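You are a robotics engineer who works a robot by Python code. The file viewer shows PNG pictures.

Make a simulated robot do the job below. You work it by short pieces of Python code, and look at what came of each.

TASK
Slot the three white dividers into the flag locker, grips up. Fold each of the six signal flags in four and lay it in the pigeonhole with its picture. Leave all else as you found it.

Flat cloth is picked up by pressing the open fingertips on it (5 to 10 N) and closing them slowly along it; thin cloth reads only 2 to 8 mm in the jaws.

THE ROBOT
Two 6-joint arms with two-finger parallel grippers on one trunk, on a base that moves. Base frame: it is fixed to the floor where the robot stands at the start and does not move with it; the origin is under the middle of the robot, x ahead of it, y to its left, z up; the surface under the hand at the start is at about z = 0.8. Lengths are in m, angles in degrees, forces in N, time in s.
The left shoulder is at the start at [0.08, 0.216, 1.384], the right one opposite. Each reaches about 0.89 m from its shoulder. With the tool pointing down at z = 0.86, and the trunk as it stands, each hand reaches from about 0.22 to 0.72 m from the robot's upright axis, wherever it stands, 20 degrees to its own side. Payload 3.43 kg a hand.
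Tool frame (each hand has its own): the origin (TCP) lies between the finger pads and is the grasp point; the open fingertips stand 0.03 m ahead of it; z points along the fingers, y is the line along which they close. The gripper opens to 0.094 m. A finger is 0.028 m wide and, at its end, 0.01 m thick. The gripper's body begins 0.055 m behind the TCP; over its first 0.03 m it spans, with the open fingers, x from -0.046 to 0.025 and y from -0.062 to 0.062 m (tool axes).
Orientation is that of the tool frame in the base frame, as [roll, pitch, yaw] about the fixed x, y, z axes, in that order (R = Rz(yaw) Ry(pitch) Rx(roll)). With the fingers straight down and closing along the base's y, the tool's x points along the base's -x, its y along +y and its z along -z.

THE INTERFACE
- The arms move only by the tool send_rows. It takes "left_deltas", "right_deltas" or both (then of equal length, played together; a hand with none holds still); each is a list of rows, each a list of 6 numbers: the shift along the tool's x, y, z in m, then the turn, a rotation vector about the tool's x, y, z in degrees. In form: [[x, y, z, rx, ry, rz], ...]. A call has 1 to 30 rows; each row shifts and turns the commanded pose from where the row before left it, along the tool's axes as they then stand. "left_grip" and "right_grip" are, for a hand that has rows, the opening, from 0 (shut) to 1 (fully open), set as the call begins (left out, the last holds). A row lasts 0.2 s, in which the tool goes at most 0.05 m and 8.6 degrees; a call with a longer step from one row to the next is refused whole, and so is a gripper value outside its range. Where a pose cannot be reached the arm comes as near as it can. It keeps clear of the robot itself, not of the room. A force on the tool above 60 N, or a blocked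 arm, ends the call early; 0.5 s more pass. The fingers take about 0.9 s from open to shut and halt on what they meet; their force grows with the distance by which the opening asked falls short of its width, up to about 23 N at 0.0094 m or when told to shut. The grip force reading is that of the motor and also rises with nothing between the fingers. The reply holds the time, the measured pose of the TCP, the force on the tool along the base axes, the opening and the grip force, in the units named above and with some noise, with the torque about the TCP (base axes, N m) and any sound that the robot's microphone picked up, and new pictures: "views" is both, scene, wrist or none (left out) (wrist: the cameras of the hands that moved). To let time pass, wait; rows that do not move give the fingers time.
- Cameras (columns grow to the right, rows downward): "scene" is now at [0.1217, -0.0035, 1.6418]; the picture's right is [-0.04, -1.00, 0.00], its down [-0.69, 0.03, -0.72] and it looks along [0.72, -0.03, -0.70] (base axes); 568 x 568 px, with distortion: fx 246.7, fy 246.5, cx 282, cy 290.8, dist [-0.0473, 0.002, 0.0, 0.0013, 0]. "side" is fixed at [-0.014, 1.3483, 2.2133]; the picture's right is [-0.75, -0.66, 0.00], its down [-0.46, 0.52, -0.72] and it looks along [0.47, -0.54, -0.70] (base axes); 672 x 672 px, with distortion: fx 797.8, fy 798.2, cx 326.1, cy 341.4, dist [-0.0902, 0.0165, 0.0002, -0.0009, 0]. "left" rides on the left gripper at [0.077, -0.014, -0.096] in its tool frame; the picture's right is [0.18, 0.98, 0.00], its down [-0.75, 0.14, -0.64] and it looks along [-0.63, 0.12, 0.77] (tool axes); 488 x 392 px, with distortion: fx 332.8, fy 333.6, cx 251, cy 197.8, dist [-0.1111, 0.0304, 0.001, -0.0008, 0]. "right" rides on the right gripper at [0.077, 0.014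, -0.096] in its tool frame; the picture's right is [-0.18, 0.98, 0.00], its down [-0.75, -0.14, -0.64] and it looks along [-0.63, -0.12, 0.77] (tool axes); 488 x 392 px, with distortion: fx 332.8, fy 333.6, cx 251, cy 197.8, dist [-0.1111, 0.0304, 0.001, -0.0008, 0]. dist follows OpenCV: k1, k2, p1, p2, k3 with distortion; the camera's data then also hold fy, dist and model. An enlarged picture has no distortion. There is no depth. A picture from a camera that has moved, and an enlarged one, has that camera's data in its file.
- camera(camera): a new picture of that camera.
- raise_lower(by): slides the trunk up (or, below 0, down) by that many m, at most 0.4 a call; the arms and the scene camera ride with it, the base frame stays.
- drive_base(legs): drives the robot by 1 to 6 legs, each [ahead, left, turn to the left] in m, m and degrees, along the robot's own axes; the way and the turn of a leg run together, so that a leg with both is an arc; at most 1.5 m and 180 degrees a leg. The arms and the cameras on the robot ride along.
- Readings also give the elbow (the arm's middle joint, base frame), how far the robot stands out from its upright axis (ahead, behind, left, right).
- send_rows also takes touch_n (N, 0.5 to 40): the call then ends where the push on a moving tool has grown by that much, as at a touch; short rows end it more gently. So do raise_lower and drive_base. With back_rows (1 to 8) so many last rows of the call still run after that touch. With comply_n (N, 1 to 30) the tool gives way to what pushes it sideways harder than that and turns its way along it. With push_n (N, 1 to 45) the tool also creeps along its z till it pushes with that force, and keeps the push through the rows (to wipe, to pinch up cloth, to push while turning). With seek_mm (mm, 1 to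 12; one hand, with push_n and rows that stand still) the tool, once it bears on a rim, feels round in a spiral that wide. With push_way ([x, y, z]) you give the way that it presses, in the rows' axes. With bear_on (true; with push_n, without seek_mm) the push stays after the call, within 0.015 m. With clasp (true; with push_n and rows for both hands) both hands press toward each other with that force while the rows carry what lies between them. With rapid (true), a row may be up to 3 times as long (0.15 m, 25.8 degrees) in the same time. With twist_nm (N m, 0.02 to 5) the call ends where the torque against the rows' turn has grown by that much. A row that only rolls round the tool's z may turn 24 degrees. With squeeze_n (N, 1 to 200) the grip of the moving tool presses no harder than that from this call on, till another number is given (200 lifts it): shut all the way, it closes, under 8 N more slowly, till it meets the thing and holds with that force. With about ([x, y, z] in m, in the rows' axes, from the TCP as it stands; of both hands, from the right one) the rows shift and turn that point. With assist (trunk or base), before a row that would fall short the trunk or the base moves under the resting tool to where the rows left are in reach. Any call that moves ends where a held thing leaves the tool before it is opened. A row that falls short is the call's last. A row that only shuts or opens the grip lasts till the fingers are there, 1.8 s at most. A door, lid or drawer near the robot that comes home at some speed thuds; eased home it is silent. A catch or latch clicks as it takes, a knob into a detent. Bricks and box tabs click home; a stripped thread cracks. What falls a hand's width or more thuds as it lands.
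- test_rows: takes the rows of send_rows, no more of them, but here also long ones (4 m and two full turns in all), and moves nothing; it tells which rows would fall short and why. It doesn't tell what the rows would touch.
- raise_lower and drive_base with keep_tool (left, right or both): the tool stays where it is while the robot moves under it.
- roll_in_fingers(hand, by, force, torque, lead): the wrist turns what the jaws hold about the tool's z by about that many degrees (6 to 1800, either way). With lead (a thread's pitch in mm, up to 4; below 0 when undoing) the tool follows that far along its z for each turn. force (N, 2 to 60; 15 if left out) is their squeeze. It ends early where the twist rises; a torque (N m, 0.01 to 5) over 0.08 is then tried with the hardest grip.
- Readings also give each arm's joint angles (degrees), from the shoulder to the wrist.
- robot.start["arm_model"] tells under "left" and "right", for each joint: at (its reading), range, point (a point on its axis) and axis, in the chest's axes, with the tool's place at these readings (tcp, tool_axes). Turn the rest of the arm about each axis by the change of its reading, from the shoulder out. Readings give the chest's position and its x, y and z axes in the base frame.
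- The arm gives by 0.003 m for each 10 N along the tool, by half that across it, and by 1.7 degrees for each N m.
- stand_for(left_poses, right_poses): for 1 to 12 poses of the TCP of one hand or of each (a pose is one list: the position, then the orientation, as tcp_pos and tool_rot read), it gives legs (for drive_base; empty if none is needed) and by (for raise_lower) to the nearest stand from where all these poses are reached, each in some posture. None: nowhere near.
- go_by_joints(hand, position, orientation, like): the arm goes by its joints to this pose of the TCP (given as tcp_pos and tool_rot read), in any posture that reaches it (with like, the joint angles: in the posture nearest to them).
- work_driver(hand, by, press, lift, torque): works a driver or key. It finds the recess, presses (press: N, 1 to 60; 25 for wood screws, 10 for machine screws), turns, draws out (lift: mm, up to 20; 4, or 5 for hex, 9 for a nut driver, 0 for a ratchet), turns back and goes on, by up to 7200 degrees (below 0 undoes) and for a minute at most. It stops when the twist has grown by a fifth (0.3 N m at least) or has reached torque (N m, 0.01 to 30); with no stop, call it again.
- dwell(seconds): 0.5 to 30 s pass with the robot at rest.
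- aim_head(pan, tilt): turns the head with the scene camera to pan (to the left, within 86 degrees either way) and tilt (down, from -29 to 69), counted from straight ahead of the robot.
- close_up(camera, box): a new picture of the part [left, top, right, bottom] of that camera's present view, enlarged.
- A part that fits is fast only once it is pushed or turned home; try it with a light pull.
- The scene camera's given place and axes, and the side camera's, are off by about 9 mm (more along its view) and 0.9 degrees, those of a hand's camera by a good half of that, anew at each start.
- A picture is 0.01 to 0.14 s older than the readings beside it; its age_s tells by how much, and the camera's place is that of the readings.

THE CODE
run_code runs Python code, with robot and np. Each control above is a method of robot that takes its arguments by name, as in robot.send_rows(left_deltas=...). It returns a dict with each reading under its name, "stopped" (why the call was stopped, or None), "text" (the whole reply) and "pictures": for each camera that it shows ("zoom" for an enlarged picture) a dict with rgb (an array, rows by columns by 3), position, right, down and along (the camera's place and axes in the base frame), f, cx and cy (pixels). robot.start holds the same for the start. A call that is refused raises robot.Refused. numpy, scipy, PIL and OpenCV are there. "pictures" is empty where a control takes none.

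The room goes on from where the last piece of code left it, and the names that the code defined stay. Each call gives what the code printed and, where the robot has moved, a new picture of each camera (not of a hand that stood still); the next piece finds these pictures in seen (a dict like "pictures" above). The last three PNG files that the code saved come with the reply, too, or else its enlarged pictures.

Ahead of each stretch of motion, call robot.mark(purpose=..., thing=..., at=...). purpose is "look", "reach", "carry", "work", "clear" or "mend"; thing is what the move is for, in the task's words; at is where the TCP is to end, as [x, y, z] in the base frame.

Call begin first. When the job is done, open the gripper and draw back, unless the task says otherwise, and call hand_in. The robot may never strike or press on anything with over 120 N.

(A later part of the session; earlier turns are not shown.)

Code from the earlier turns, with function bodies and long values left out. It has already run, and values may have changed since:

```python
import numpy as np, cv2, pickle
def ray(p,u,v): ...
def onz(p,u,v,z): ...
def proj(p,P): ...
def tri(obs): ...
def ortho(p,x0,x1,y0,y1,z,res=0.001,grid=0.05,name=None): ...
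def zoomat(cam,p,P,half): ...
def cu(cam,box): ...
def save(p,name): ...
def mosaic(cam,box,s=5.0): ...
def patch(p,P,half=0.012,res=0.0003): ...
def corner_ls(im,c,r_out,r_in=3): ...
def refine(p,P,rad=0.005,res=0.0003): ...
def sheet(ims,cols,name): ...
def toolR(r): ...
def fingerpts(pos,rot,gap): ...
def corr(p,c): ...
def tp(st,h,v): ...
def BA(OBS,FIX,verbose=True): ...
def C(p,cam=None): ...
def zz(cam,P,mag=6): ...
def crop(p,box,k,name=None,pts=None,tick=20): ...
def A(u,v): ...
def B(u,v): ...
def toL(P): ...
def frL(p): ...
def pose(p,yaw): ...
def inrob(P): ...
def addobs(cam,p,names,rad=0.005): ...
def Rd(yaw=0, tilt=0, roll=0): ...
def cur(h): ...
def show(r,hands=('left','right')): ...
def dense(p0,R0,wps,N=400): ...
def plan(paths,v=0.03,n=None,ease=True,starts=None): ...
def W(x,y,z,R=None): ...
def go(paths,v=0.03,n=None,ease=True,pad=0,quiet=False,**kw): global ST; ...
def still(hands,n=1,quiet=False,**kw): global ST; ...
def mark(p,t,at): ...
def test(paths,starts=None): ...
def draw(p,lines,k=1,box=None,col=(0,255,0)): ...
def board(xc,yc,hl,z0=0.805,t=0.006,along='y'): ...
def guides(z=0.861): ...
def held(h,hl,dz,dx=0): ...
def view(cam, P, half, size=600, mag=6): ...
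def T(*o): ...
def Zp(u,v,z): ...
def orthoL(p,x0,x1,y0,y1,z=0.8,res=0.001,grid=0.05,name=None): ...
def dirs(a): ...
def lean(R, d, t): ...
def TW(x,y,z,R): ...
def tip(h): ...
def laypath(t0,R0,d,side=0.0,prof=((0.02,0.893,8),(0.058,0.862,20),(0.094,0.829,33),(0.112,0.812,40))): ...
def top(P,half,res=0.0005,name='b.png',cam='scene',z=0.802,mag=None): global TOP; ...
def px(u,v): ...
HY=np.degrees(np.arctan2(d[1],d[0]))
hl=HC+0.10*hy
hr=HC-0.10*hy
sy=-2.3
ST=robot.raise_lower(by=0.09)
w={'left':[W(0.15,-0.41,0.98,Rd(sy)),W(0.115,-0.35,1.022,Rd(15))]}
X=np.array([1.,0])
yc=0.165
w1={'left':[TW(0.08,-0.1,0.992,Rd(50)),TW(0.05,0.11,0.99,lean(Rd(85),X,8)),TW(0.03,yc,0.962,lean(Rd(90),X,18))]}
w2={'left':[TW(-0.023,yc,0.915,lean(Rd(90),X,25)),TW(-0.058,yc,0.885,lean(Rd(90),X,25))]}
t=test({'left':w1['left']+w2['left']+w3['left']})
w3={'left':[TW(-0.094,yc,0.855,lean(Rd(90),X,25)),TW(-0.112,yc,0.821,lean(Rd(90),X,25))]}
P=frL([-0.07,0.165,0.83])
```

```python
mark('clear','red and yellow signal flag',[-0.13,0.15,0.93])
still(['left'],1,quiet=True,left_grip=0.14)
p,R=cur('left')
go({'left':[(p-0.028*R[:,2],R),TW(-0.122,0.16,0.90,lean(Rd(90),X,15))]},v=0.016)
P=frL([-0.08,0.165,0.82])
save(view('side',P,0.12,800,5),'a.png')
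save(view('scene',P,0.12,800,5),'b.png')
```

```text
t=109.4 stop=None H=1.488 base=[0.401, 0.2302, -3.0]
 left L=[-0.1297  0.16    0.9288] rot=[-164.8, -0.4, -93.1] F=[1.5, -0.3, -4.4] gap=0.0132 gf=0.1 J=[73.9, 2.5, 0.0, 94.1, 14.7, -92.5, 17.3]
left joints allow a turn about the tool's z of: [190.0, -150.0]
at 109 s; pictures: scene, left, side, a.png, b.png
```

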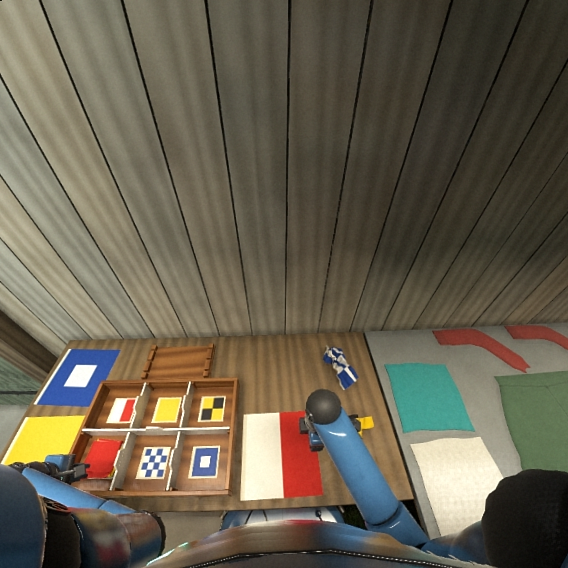

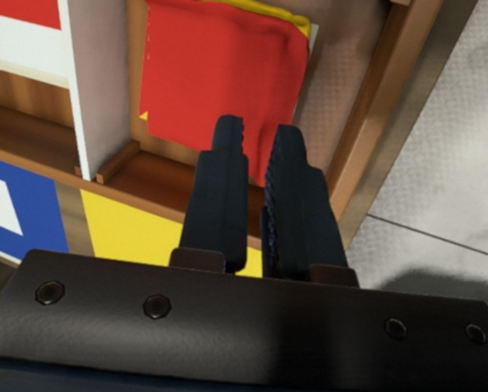

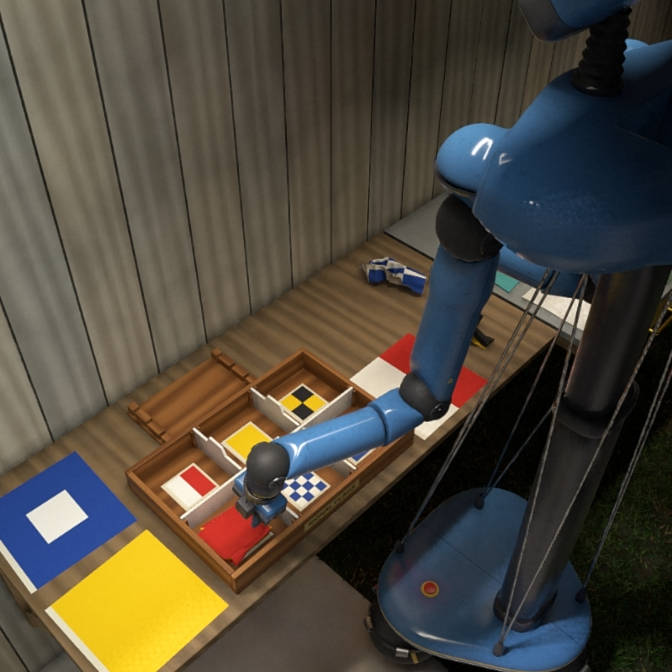

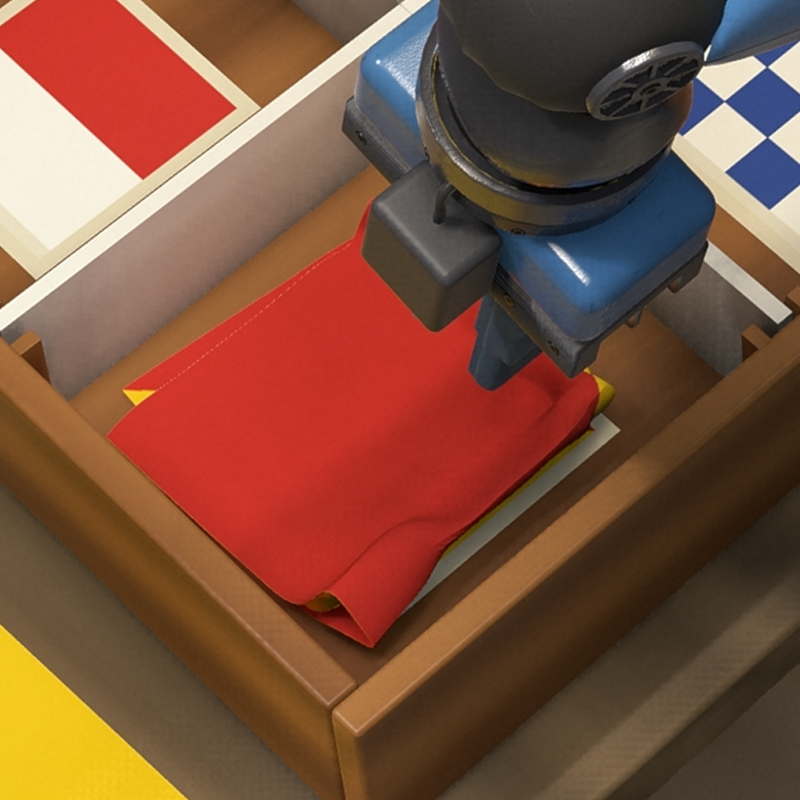

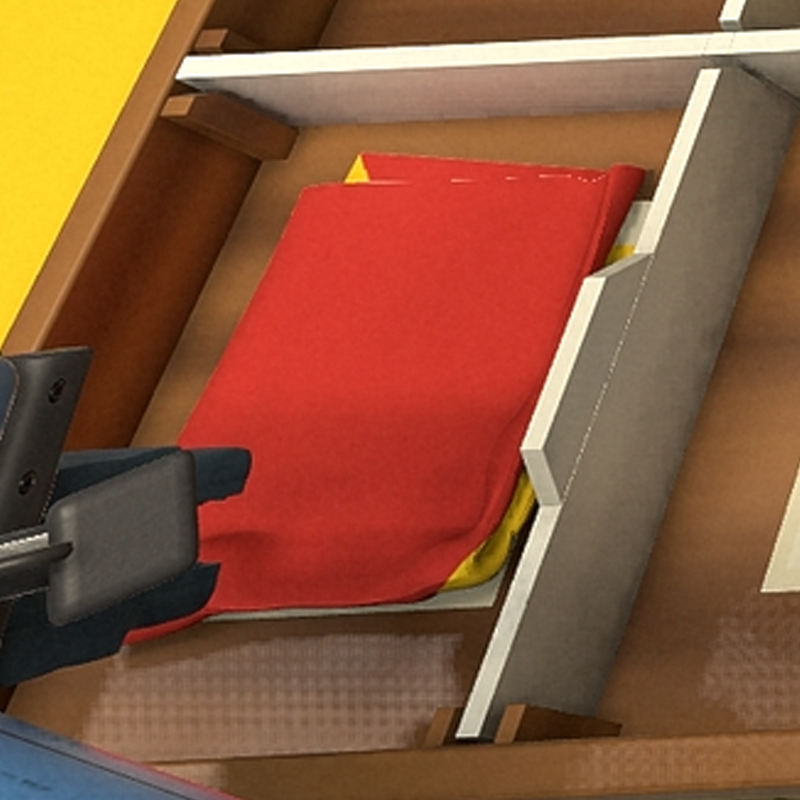

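```python
mark('reach','red and white signal flag',[hl[0],hl[1],0.831])
w={'left':[W(-0.09,0.04,0.945,lean(Rd(90),X,6)),W(hl[0]+0.005,hl[1]+0.06,0.935,Rd(90+HY)),W(hl[0],hl[1],0.885),W(hl[0],hl[1],0.835)],
   'right':[W(hr[0],hr[1],0.96,Rd(90+HY)),W(hr[0],hr[1],0.91),W(hr[0],hr[1],0.875),W(hr[0],hr[1],0.835)]}
t=test(w)
if 'short' not in t['text']:
    go(w,v=0.045,left_grip=0.48,right_grip=0.48)
    still(['left','right'],5,push_n=7)
```

```text
left hand would fall short: row 2, 3, 4 (row 2: the arm would meet the robot's body; short by 0.257 m and 5.0 degrees; another posture of the arm reaches the last pose; with assist the robot looks for a place from which the rows are in reach)
at 109 s; pictures: scene, side
```

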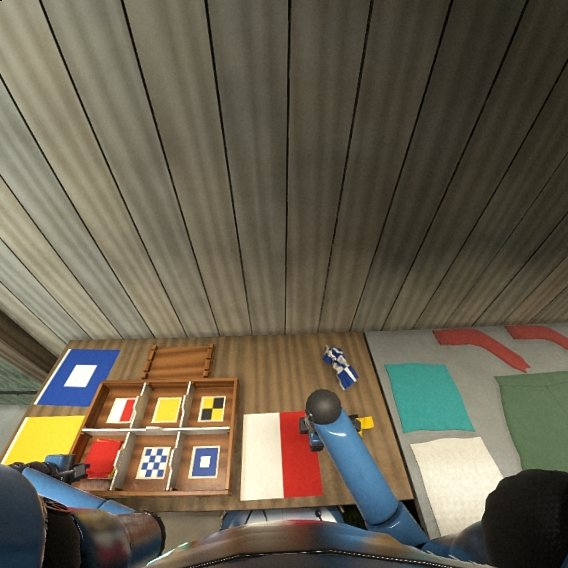

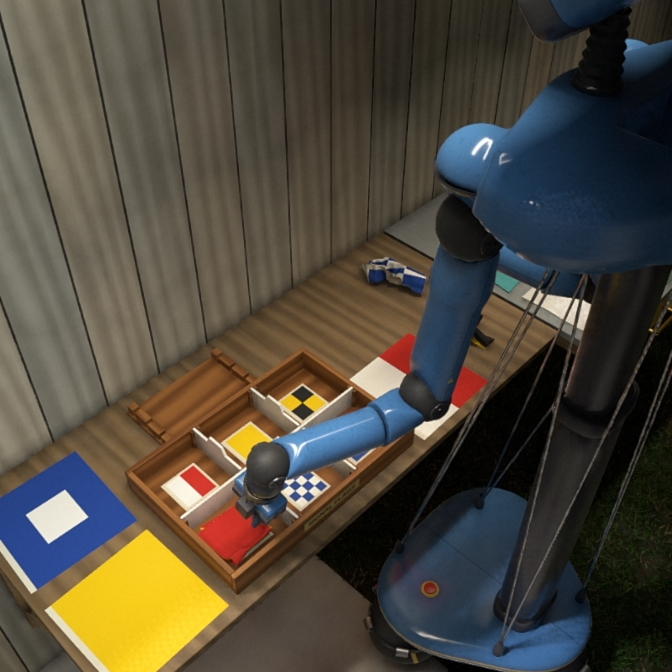

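```python
for xb in (-0.03,-0.01,0.02,0.05):
    w={'left':[W(xb-0.035,0.03,0.945,lean(Rd(90),X,6)),W(xb,-0.1,0.945,Rd(90)),W(xb-0.01,-0.21,0.935,Rd(90+HY)),W(hl[0],hl[1],0.89),W(hl[0],hl[1],0.835)],
       'right':[W(hr[0],hr[1],0.96,Rd(90+HY)),W(hr[0],hr[1],0.935),W(hr[0],hr[1],0.91),W(hr[0],hr[1],0.88),W(hr[0],hr[1],0.835)]}
    t=test(w)
    if 'short' not in t['text']:
        go(w,v=0.045,left_grip=0.48,right_grip=0.48)
        if not ST['stopped']: still(['left','right'],5,push_n=7)
        break
```

```text
every row is in reach
t=112.9 stop=None H=1.488 base=[0.401, 0.2302, -3.0]
 left L=[-0.0642 -0.3103  0.8337] rot=[179.8, 0.4, -92.6] F=[-1.6, 0.5, -1.1] gap=0.0452 gf=0.0 J=[-27.4, -14.7, 0.0, 95.1, -0.3, -80.8, 117.8]
 right L=[-0.0587 -0.5099  0.835 ] rot=[180.0, 0.1, -92.0] F=[0.7, 1.1, -0.2] gap=0.0452 gf=0.0 J=[-27.4, -14.0, 0.0, 94.8, 0.1, -80.8, -63.7]
left joints allow a turn about the tool's z of: [290.0, -50.0]
right joints allow a turn about the tool's z of: [230.0, -100.0]
t=114.1 stop=None H=1.488 base=[0.401, 0.2303, -3.0]
 left L=[-0.0637 -0.3105  0.8307] rot=[179.9, 0.3, -92.6] F=[-5.0, 2.7, 11.9] gap=0.0450 gf=0.0 J=[-27.3, -14.4, 0.0, 94.3, -0.2, -80.1, 117.7]
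 right L=[-0.059  -0.5098  0.831 ] rot=[180.0, 0.0, -92.0] F=[0.7, -1.0, 6.1] gap=0.0452 gf=0.0 J=[-27.3, -13.7, 0.0, 93.7, 0.0, -80.1, -63.7]
left_mean force: [-2.07, 1.3, 4.4]
right_mean force: [0.22, -0.58, 4.55]
left joints allow a turn about the tool's z of: [290.0, -50.0]
right joints allow a turn about the tool's z of: [230.0, -100.0]
at 114 s; pictures: scene, right, left, side
```

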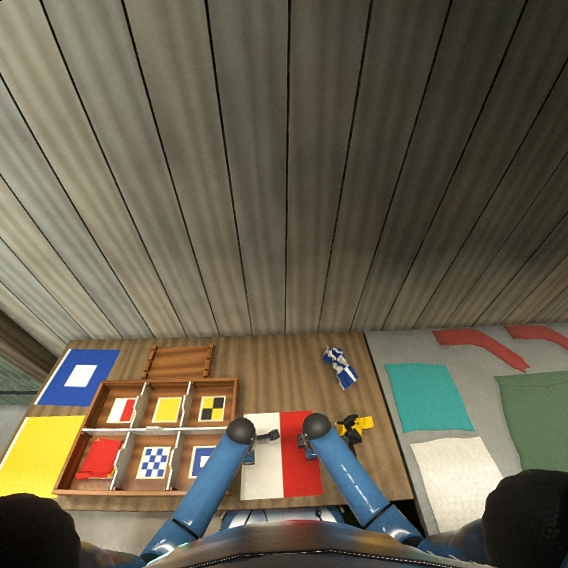

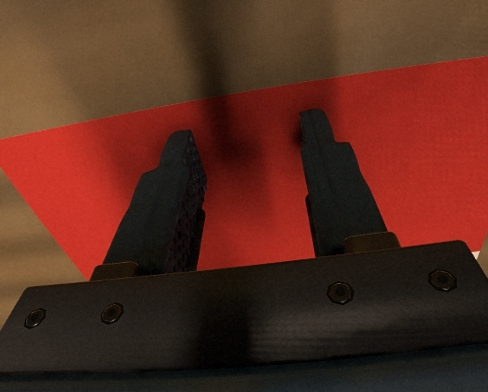

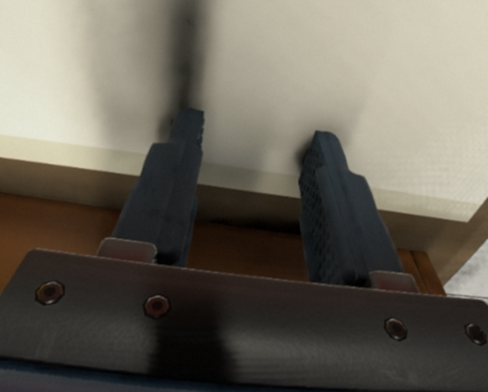

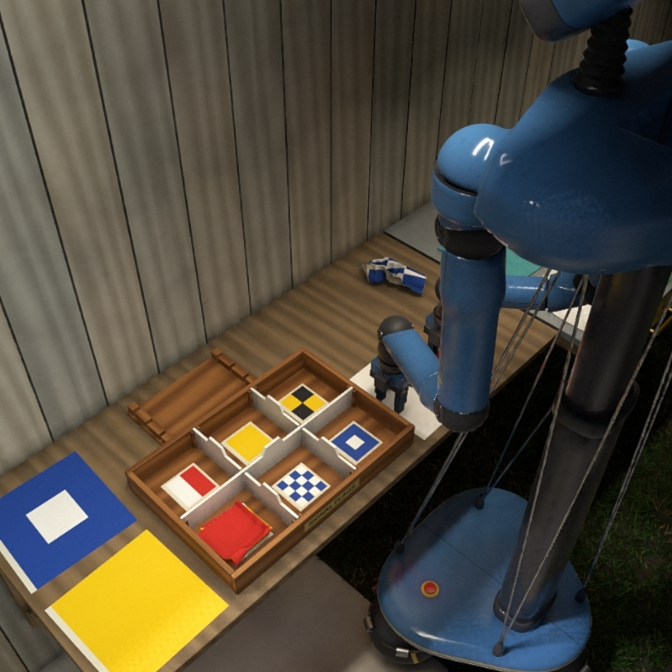

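```python
mark('work','red and white signal flag',[0.055,-0.325,0.838])
still(['left','right'],2,push_n=7,left_grip=0.0,right_grip=0.0,squeeze_n=7.5)
a=toL(cur('left')[0]); b=toL(cur('right')[0])
w={'left':[W(a[0],a[1]-0.002,0.89),W(a[0]-0.015,a[1]-0.015,0.947)],'right':[W(b[0],b[1]-0.002,0.89),W(b[0]-0.015,b[1]-0.015,0.947)]}
t=test(w)
if 'short' not in t['text'] and min(ST['left_finger_gap'],ST['right_finger_gap'])>0.001: go(w,v=0.016,left_grip=0.0,right_grip=0.0,squeeze_n=200)
save(view('scene',frL([-0.07,-0.42,0.87]),0.17,800,4),'b.png')
```

```text
t=119.6 stop=None H=1.488 base=[0.401, 0.2302, -3.0]
 left L=[-0.0639 -0.3109  0.8307] rot=[180.0, 0.0, -92.3] F=[-4.4, -0.9, 9.1] gap=0.0000 gf=3.3 J=[-27.1, -14.5, 0.0, 94.4, 0.1, -79.9, 117.8]
 right L=[-0.0591 -0.5097  0.831 ] rot=[-179.8, 0.0, -92.0] F=[1.5, -1.4, 7.2] gap=0.0000 gf=8.0 J=[-27.5, -13.8, 0.0, 93.8, -0.1, -79.9, -63.6]
left_mean force: [-4.05, -1.17, 6.32]
right_mean force: [1.12, -1.53, 7.63]
left joints allow a turn about the tool's z of: [290.0, -50.0]
right joints allow a turn about the tool's z of: [230.0, -100.0]
every row is in reach
at 120 s; pictures: scene, right, left, side, b.png
```

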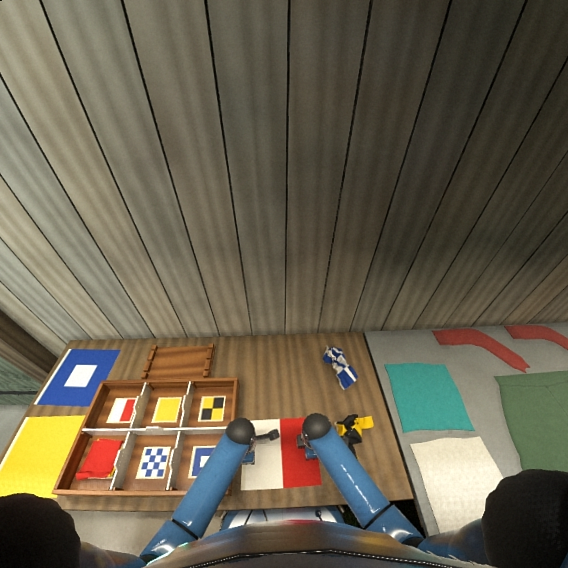

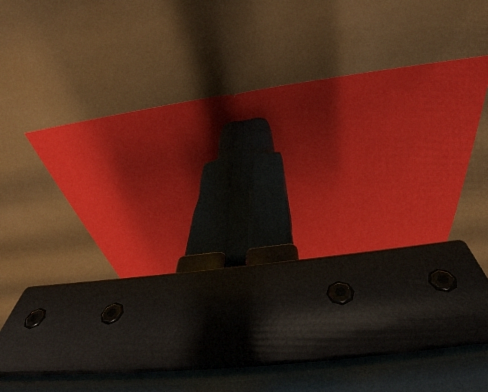

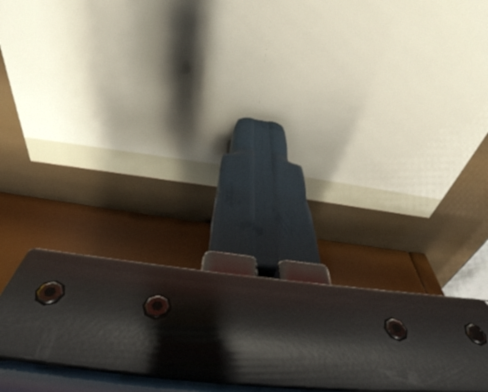

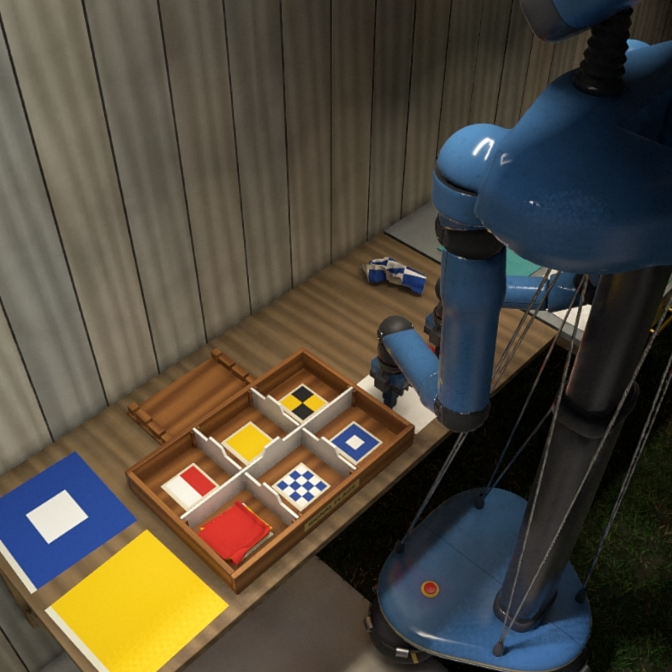

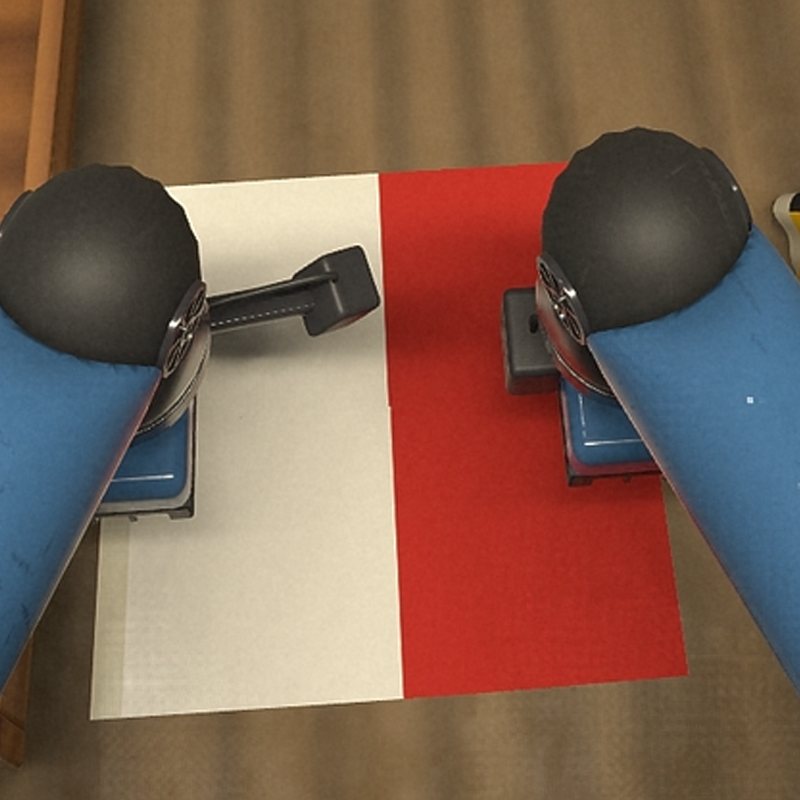

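```python
save(view('scene',frL([-0.061,-0.415,0.80]),0.04,700,8),'a.png')
save(cu('right',[150,50,330,195]),'c.png')
top([-0.06,-0.41],0.15,0.0004,'b.png');
```

```text
at 120 s; pictures: a.png, c.png, b.png
```

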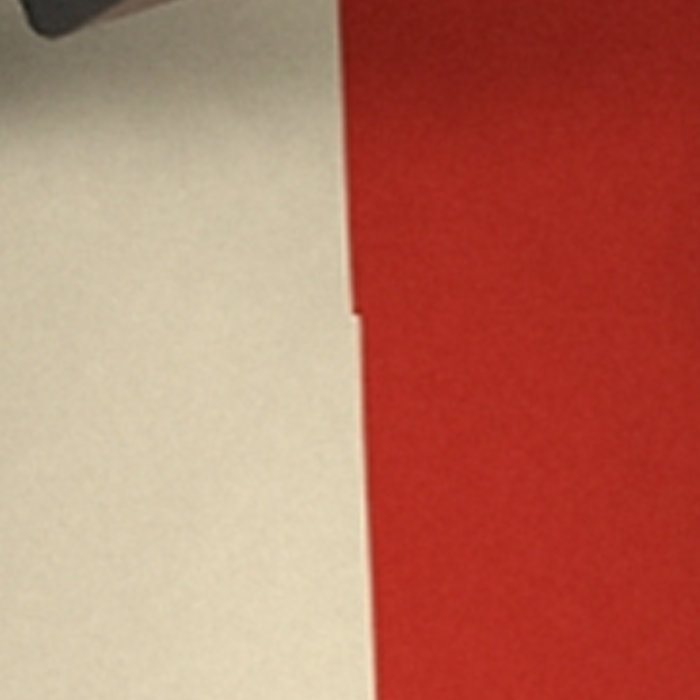

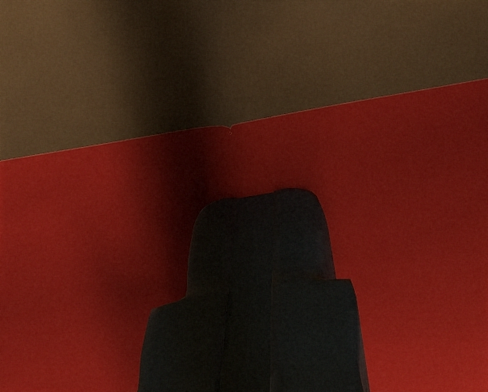

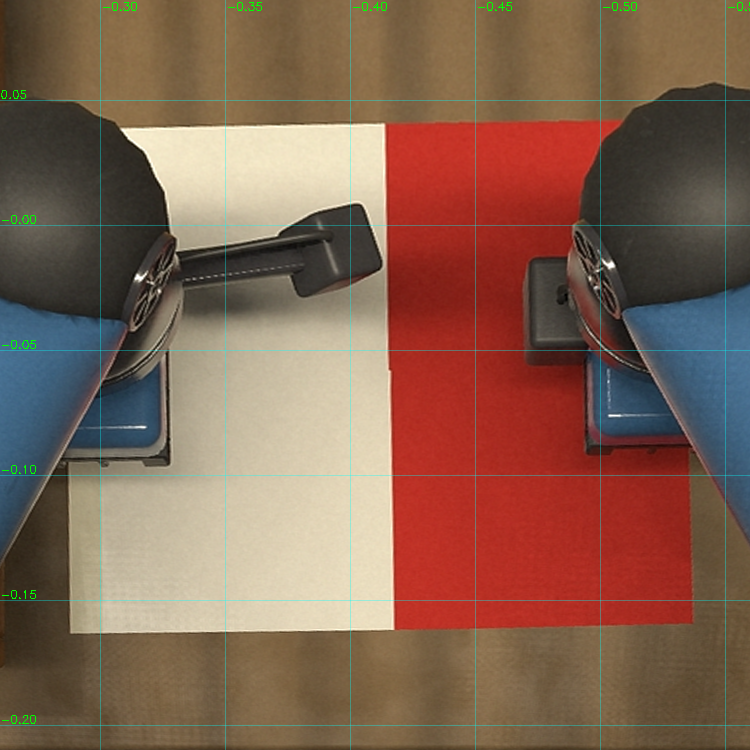

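```python
mark('mend','red and white signal flag',[hl[0],hl[1],0.831])
still(['left','right'],2,push_n=6,left_grip=0.6,right_grip=0.6)
top([-0.06,-0.41],0.15,0.0004,'b.png');
```

```text
t=121.1 stop=None H=1.488 base=[0.401, 0.2302, -3.0]
 left L=[-0.0628 -0.3112  0.8307] rot=[180.0, 0.1, -92.3] F=[0.5, -0.6, 8.1] gap=0.0556 gf=0.1 J=[-27.2, -14.4, 0.0, 94.2, 0.0, -80.0, 117.9]
 right L=[-0.058  -0.5094  0.831 ] rot=[-179.9, 0.1, -92.0] F=[3.1, 0.0, 7.1] gap=0.0560 gf=0.0 J=[-27.3, -13.6, 0.0, 93.7, 0.1, -80.0, -63.7]
left_mean force: [0.27, -1.01, 6.57]
right_mean force: [2.66, 0.73, 5.47]
left joints allow a turn about the tool's z of: [290.0, -50.0]
right joints allow a turn about the tool's z of: [230.0, -100.0]
at 121 s; pictures: scene, right, left, side, b.png
```

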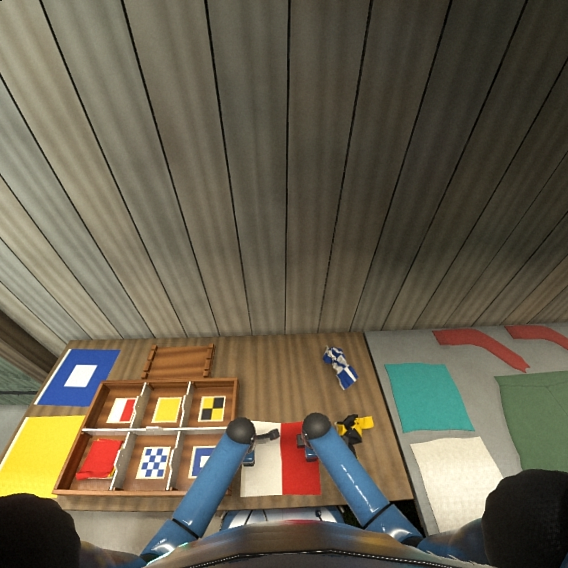

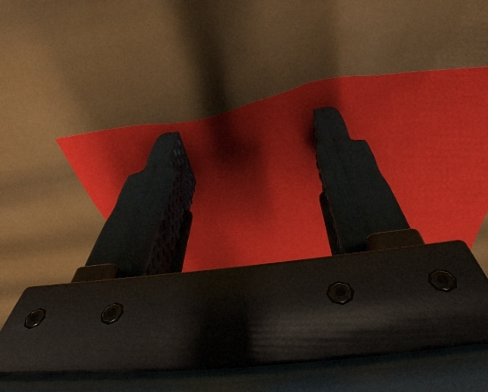

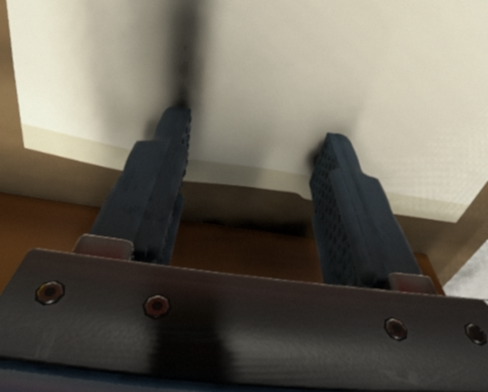

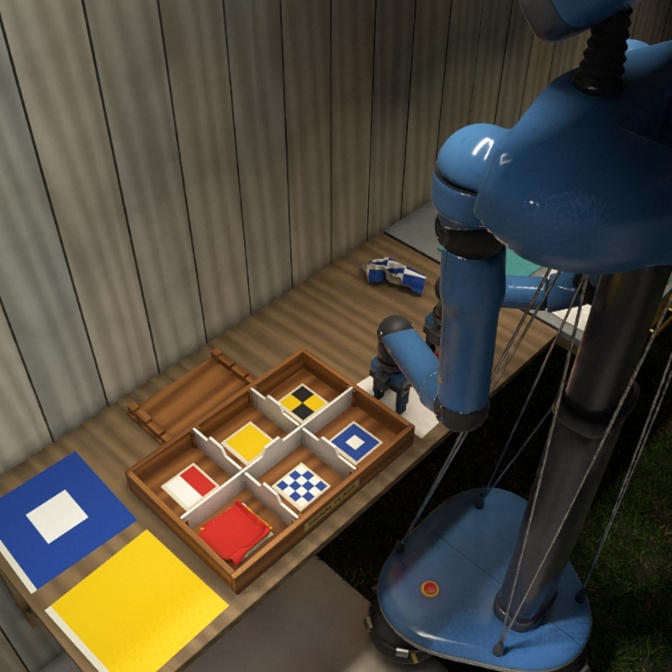

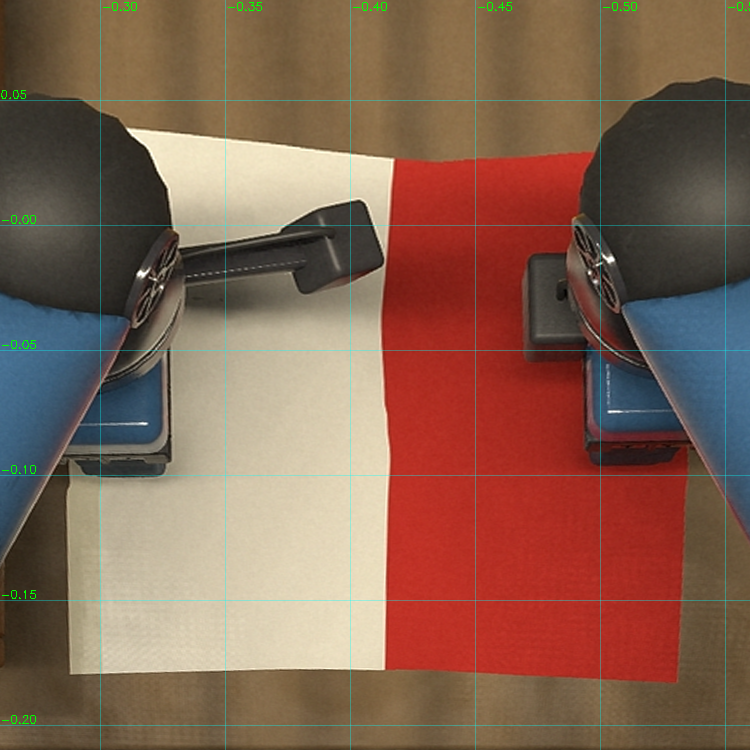

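```python
a=toL(cur('left')[0]); b=toL(cur('right')[0])
mark('mend','red and white signal flag',[a[0],a[1],0.855])
go({'left':[W(a[0],a[1],0.857)],'right':[W(b[0],b[1],0.857)]},v=0.012)
top([-0.06,-0.41],0.15,0.0004,'b.png');
save(cu('right',[0,0,488,392]),'c.png')
```

```text
t=122.2 stop=None H=1.488 base=[0.401, 0.2302, -3.0]
 left L=[-0.0643 -0.3103  0.8535] rot=[179.8, 0.2, -92.3] F=[-1.9, 1.1, -3.4] gap=0.0560 gf=0.1 J=[-27.3, -15.5, 0.0, 99.5, -0.1, -84.2, 118.0]
 right L=[-0.0588 -0.51    0.8541] rot=[-179.9, 0.1, -91.9] F=[0.6, -0.4, -1.2] gap=0.0564 gf=0.2 J=[-27.4, -14.8, 0.0, 99.0, 0.0, -84.1, -63.7]
left joints allow a turn about the tool's z of: [290.0, -50.0]
right joints allow a turn about the tool's z of: [230.0, -100.0]
at 122 s; pictures: scene, right, left, side, b.png, c.png
```

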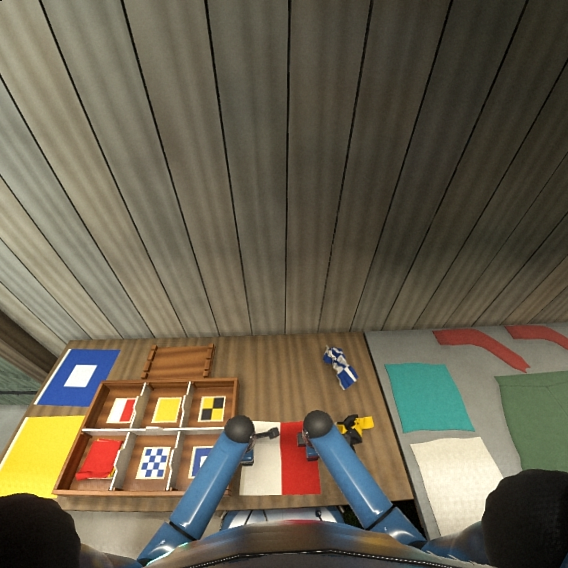

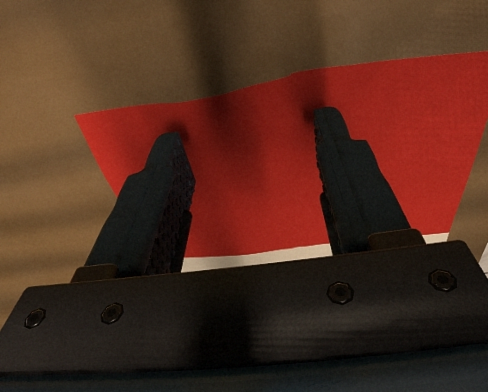

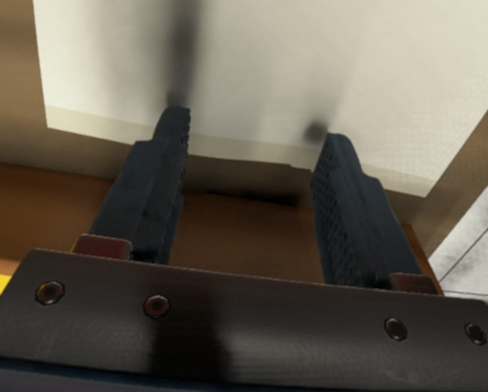

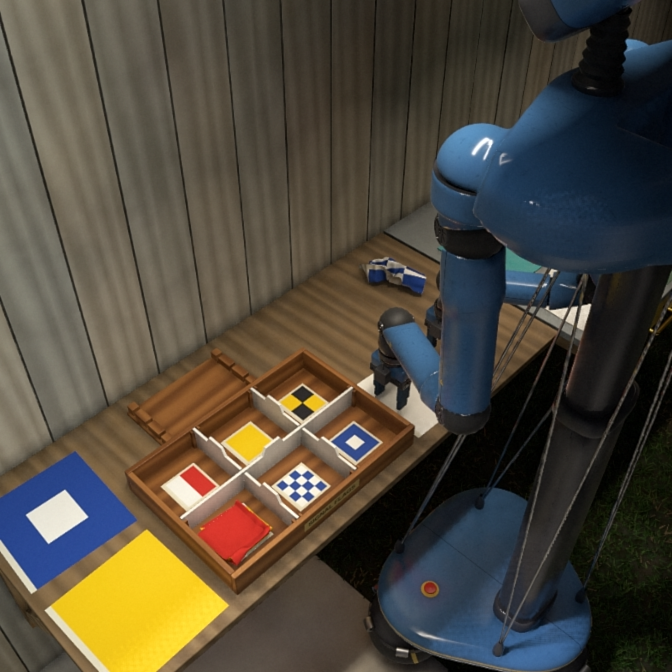

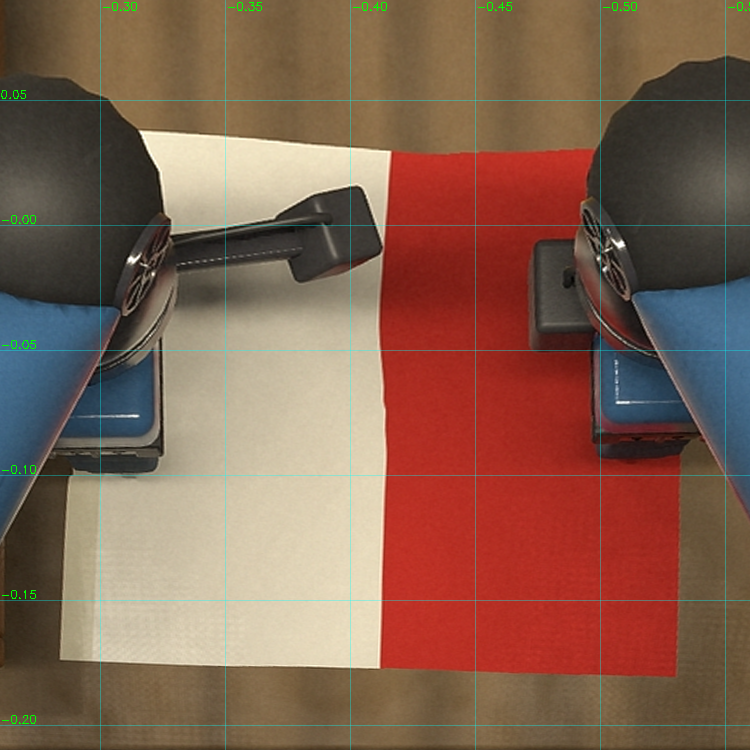

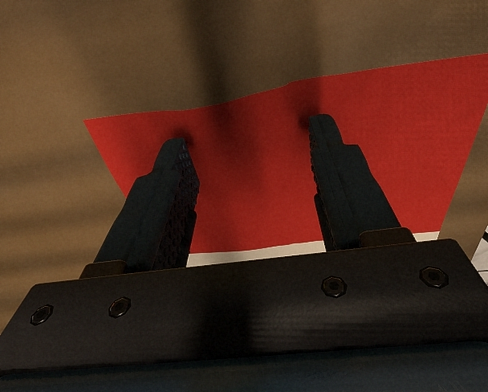

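```python
def enh(im,k=6):
    g=im.astype(np.float32); m=cv2.GaussianBlur(g,(0,0),12); return np.clip(cv2.GaussianBlur(g-m,(0,0),0.8)*k+128,0,255).astype(np.uint8)
zl=C(cu('left',[20,40,460,240]),'left'); zr=C(cu('right',[60,30,488,270]),'right')
a=orthoL(zl,-0.2,0.06,-0.40,-0.26,0.8,0.0003,0.05); b=orthoL(zr,-0.2,0.06,-0.55,-0.39,0.8,0.0003,0.05)
save(np.hstack([a,b]),'a.png')
z=cu('left',[180,60,330,180]); save(np.hstack([z['rgb'],enh(z['rgb'])]),'b.png')
z=view('scene',frL([-0.07,-0.39,0.80]),0.075,700,6); save(np.hstack([z['rgb'],enh(z['rgb'])]),'c.png')
```

```text
at 122 s; pictures: a.png, b.png, c.png
```

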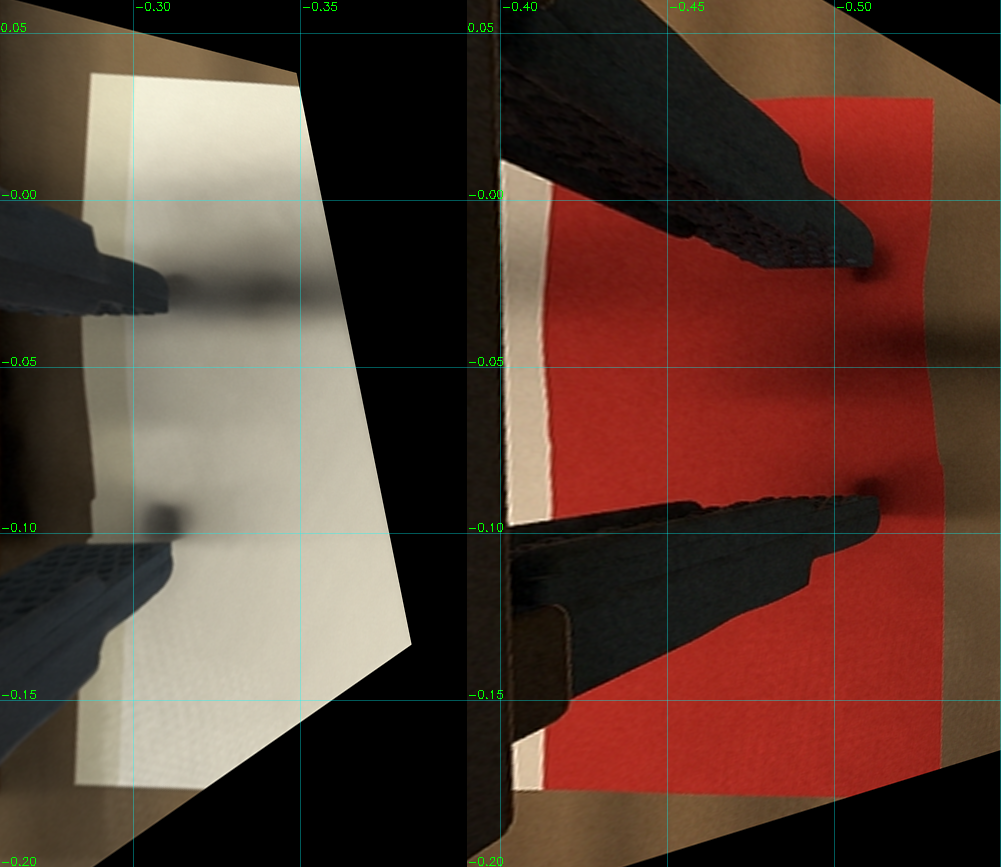

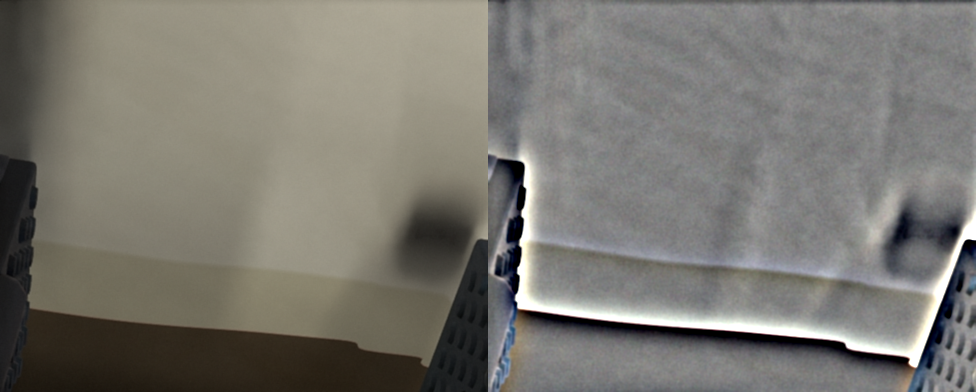

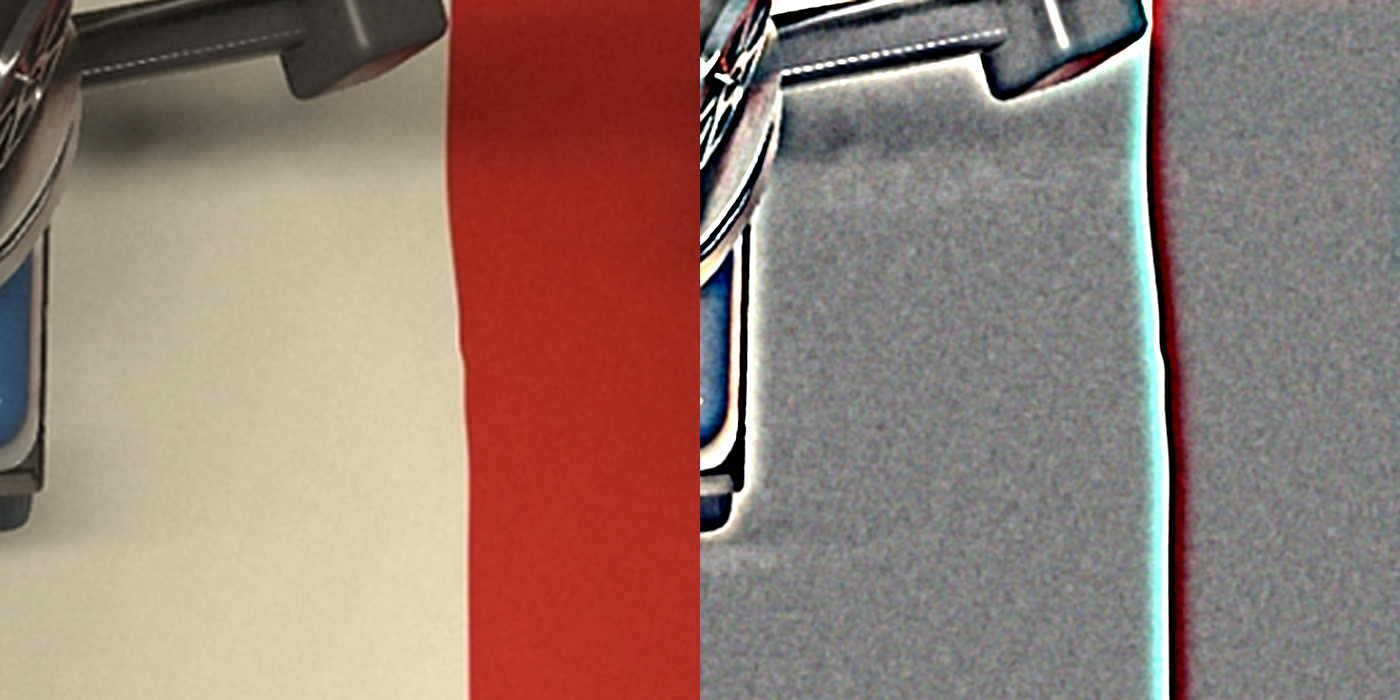

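```python
mark('mend','red and white signal flag',[-0.069,-0.312,0.831])
go({'left':[W(-0.068,-0.312,0.835,Rd(90))],'right':[W(-0.068,-0.505,0.835,Rd(90))]},v=0.012,quiet=True,left_grip=0.68,right_grip=0.68,squeeze_n=200)
still(['left','right'],6,push_n=8,quiet=True)
for g in (0.79,0.9,1.0):
    still(['left','right'],1,push_n=8,left_grip=g,right_grip=g,quiet=g<1)
top([-0.06,-0.41],0.15,0.0004,'b.png');
```

```text
t=127.1 stop=None H=1.488 base=[0.401, 0.2302, -3.0]
 left L=[-0.0668 -0.3127  0.8308] rot=[179.9, -0.3, -93.2] F=[1.1, -0.6, 5.6] gap=0.0934 gf=0.1 J=[-27.7, -14.9, 0.0, 94.8, 0.3, -79.8, 117.4]
 right L=[-0.0669 -0.5049  0.831 ] rot=[-180.0, 0.3, -93.4] F=[3.0, 1.2, 6.3] gap=0.0930 gf=0.0 J=[-29.0, -14.6, 0.0, 94.6, 0.3, -79.8, -60.6]
left joints allow a turn about the tool's z of: [290.0, -50.0]
right joints allow a turn about the tool's z of: [230.0, -110.0]
at 127 s; pictures: scene, right, left, side, b.png
```

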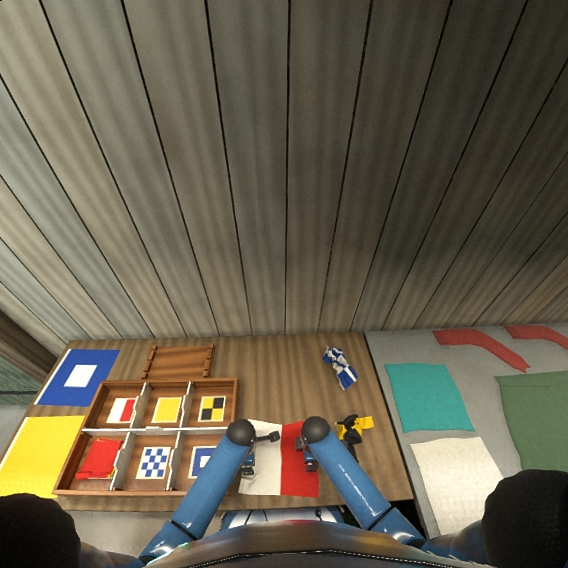

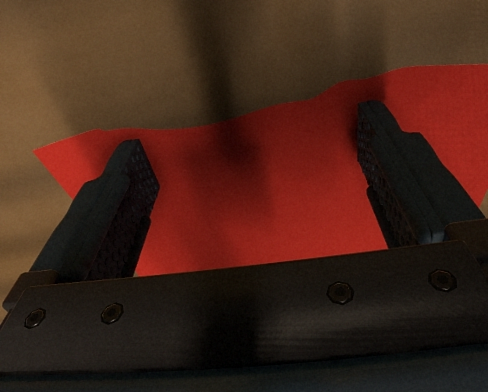

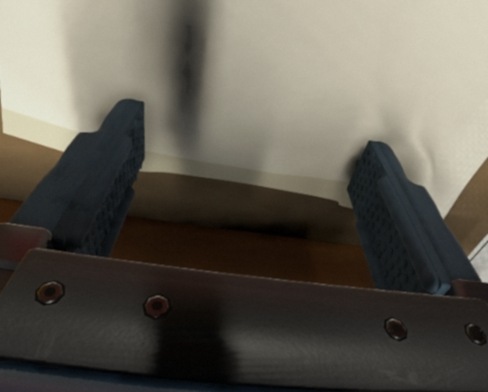

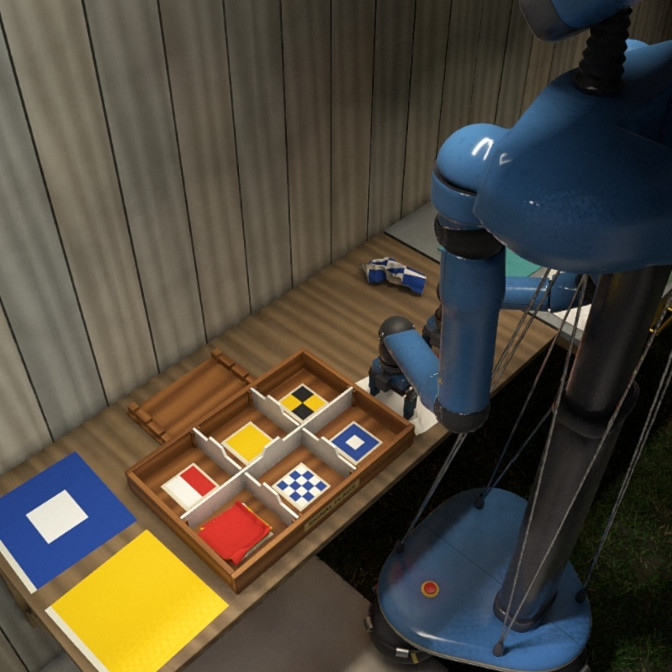

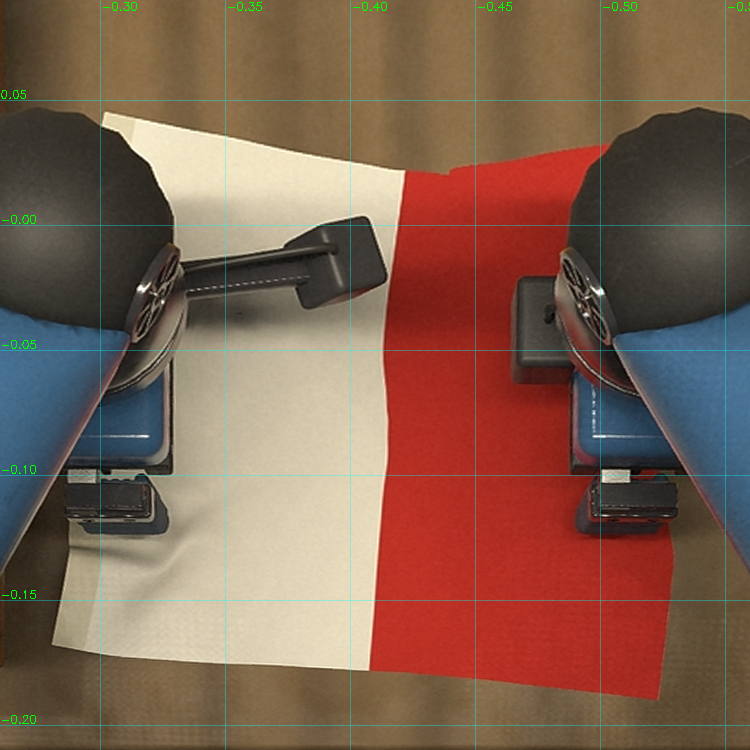

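```python
for g in (0.88,0.76,0.66,0.56):
    still(['left','right'],1,push_n=7,left_grip=g,right_grip=g,quiet=g>0.57)
top([-0.06,-0.41],0.15,0.0004,'b.png');
```

```text
t=132.2 stop=None H=1.488 base=[0.401, 0.2302, -3.0]
 left L=[-0.0677 -0.3127  0.8307] rot=[-180.0, 0.0, -93.2] F=[-0.7, 1.3, 8.2] gap=0.0514 gf=0.2 J=[-27.9, -14.9, 0.0, 94.7, 0.1, -79.9, 117.7]
 right L=[-0.0676 -0.5051  0.831 ] rot=[-180.0, 0.2, -93.5] F=[1.3, -0.1, 6.1] gap=0.0522 gf=0.0 J=[-29.0, -14.6, 0.0, 94.5, 0.2, -79.8, -60.5]
left joints allow a turn about the tool's z of: [290.0, -50.0]
right joints allow a turn about the tool's z of: [230.0, -110.0]
at 132 s; pictures: scene, right, left, side, b.png
```

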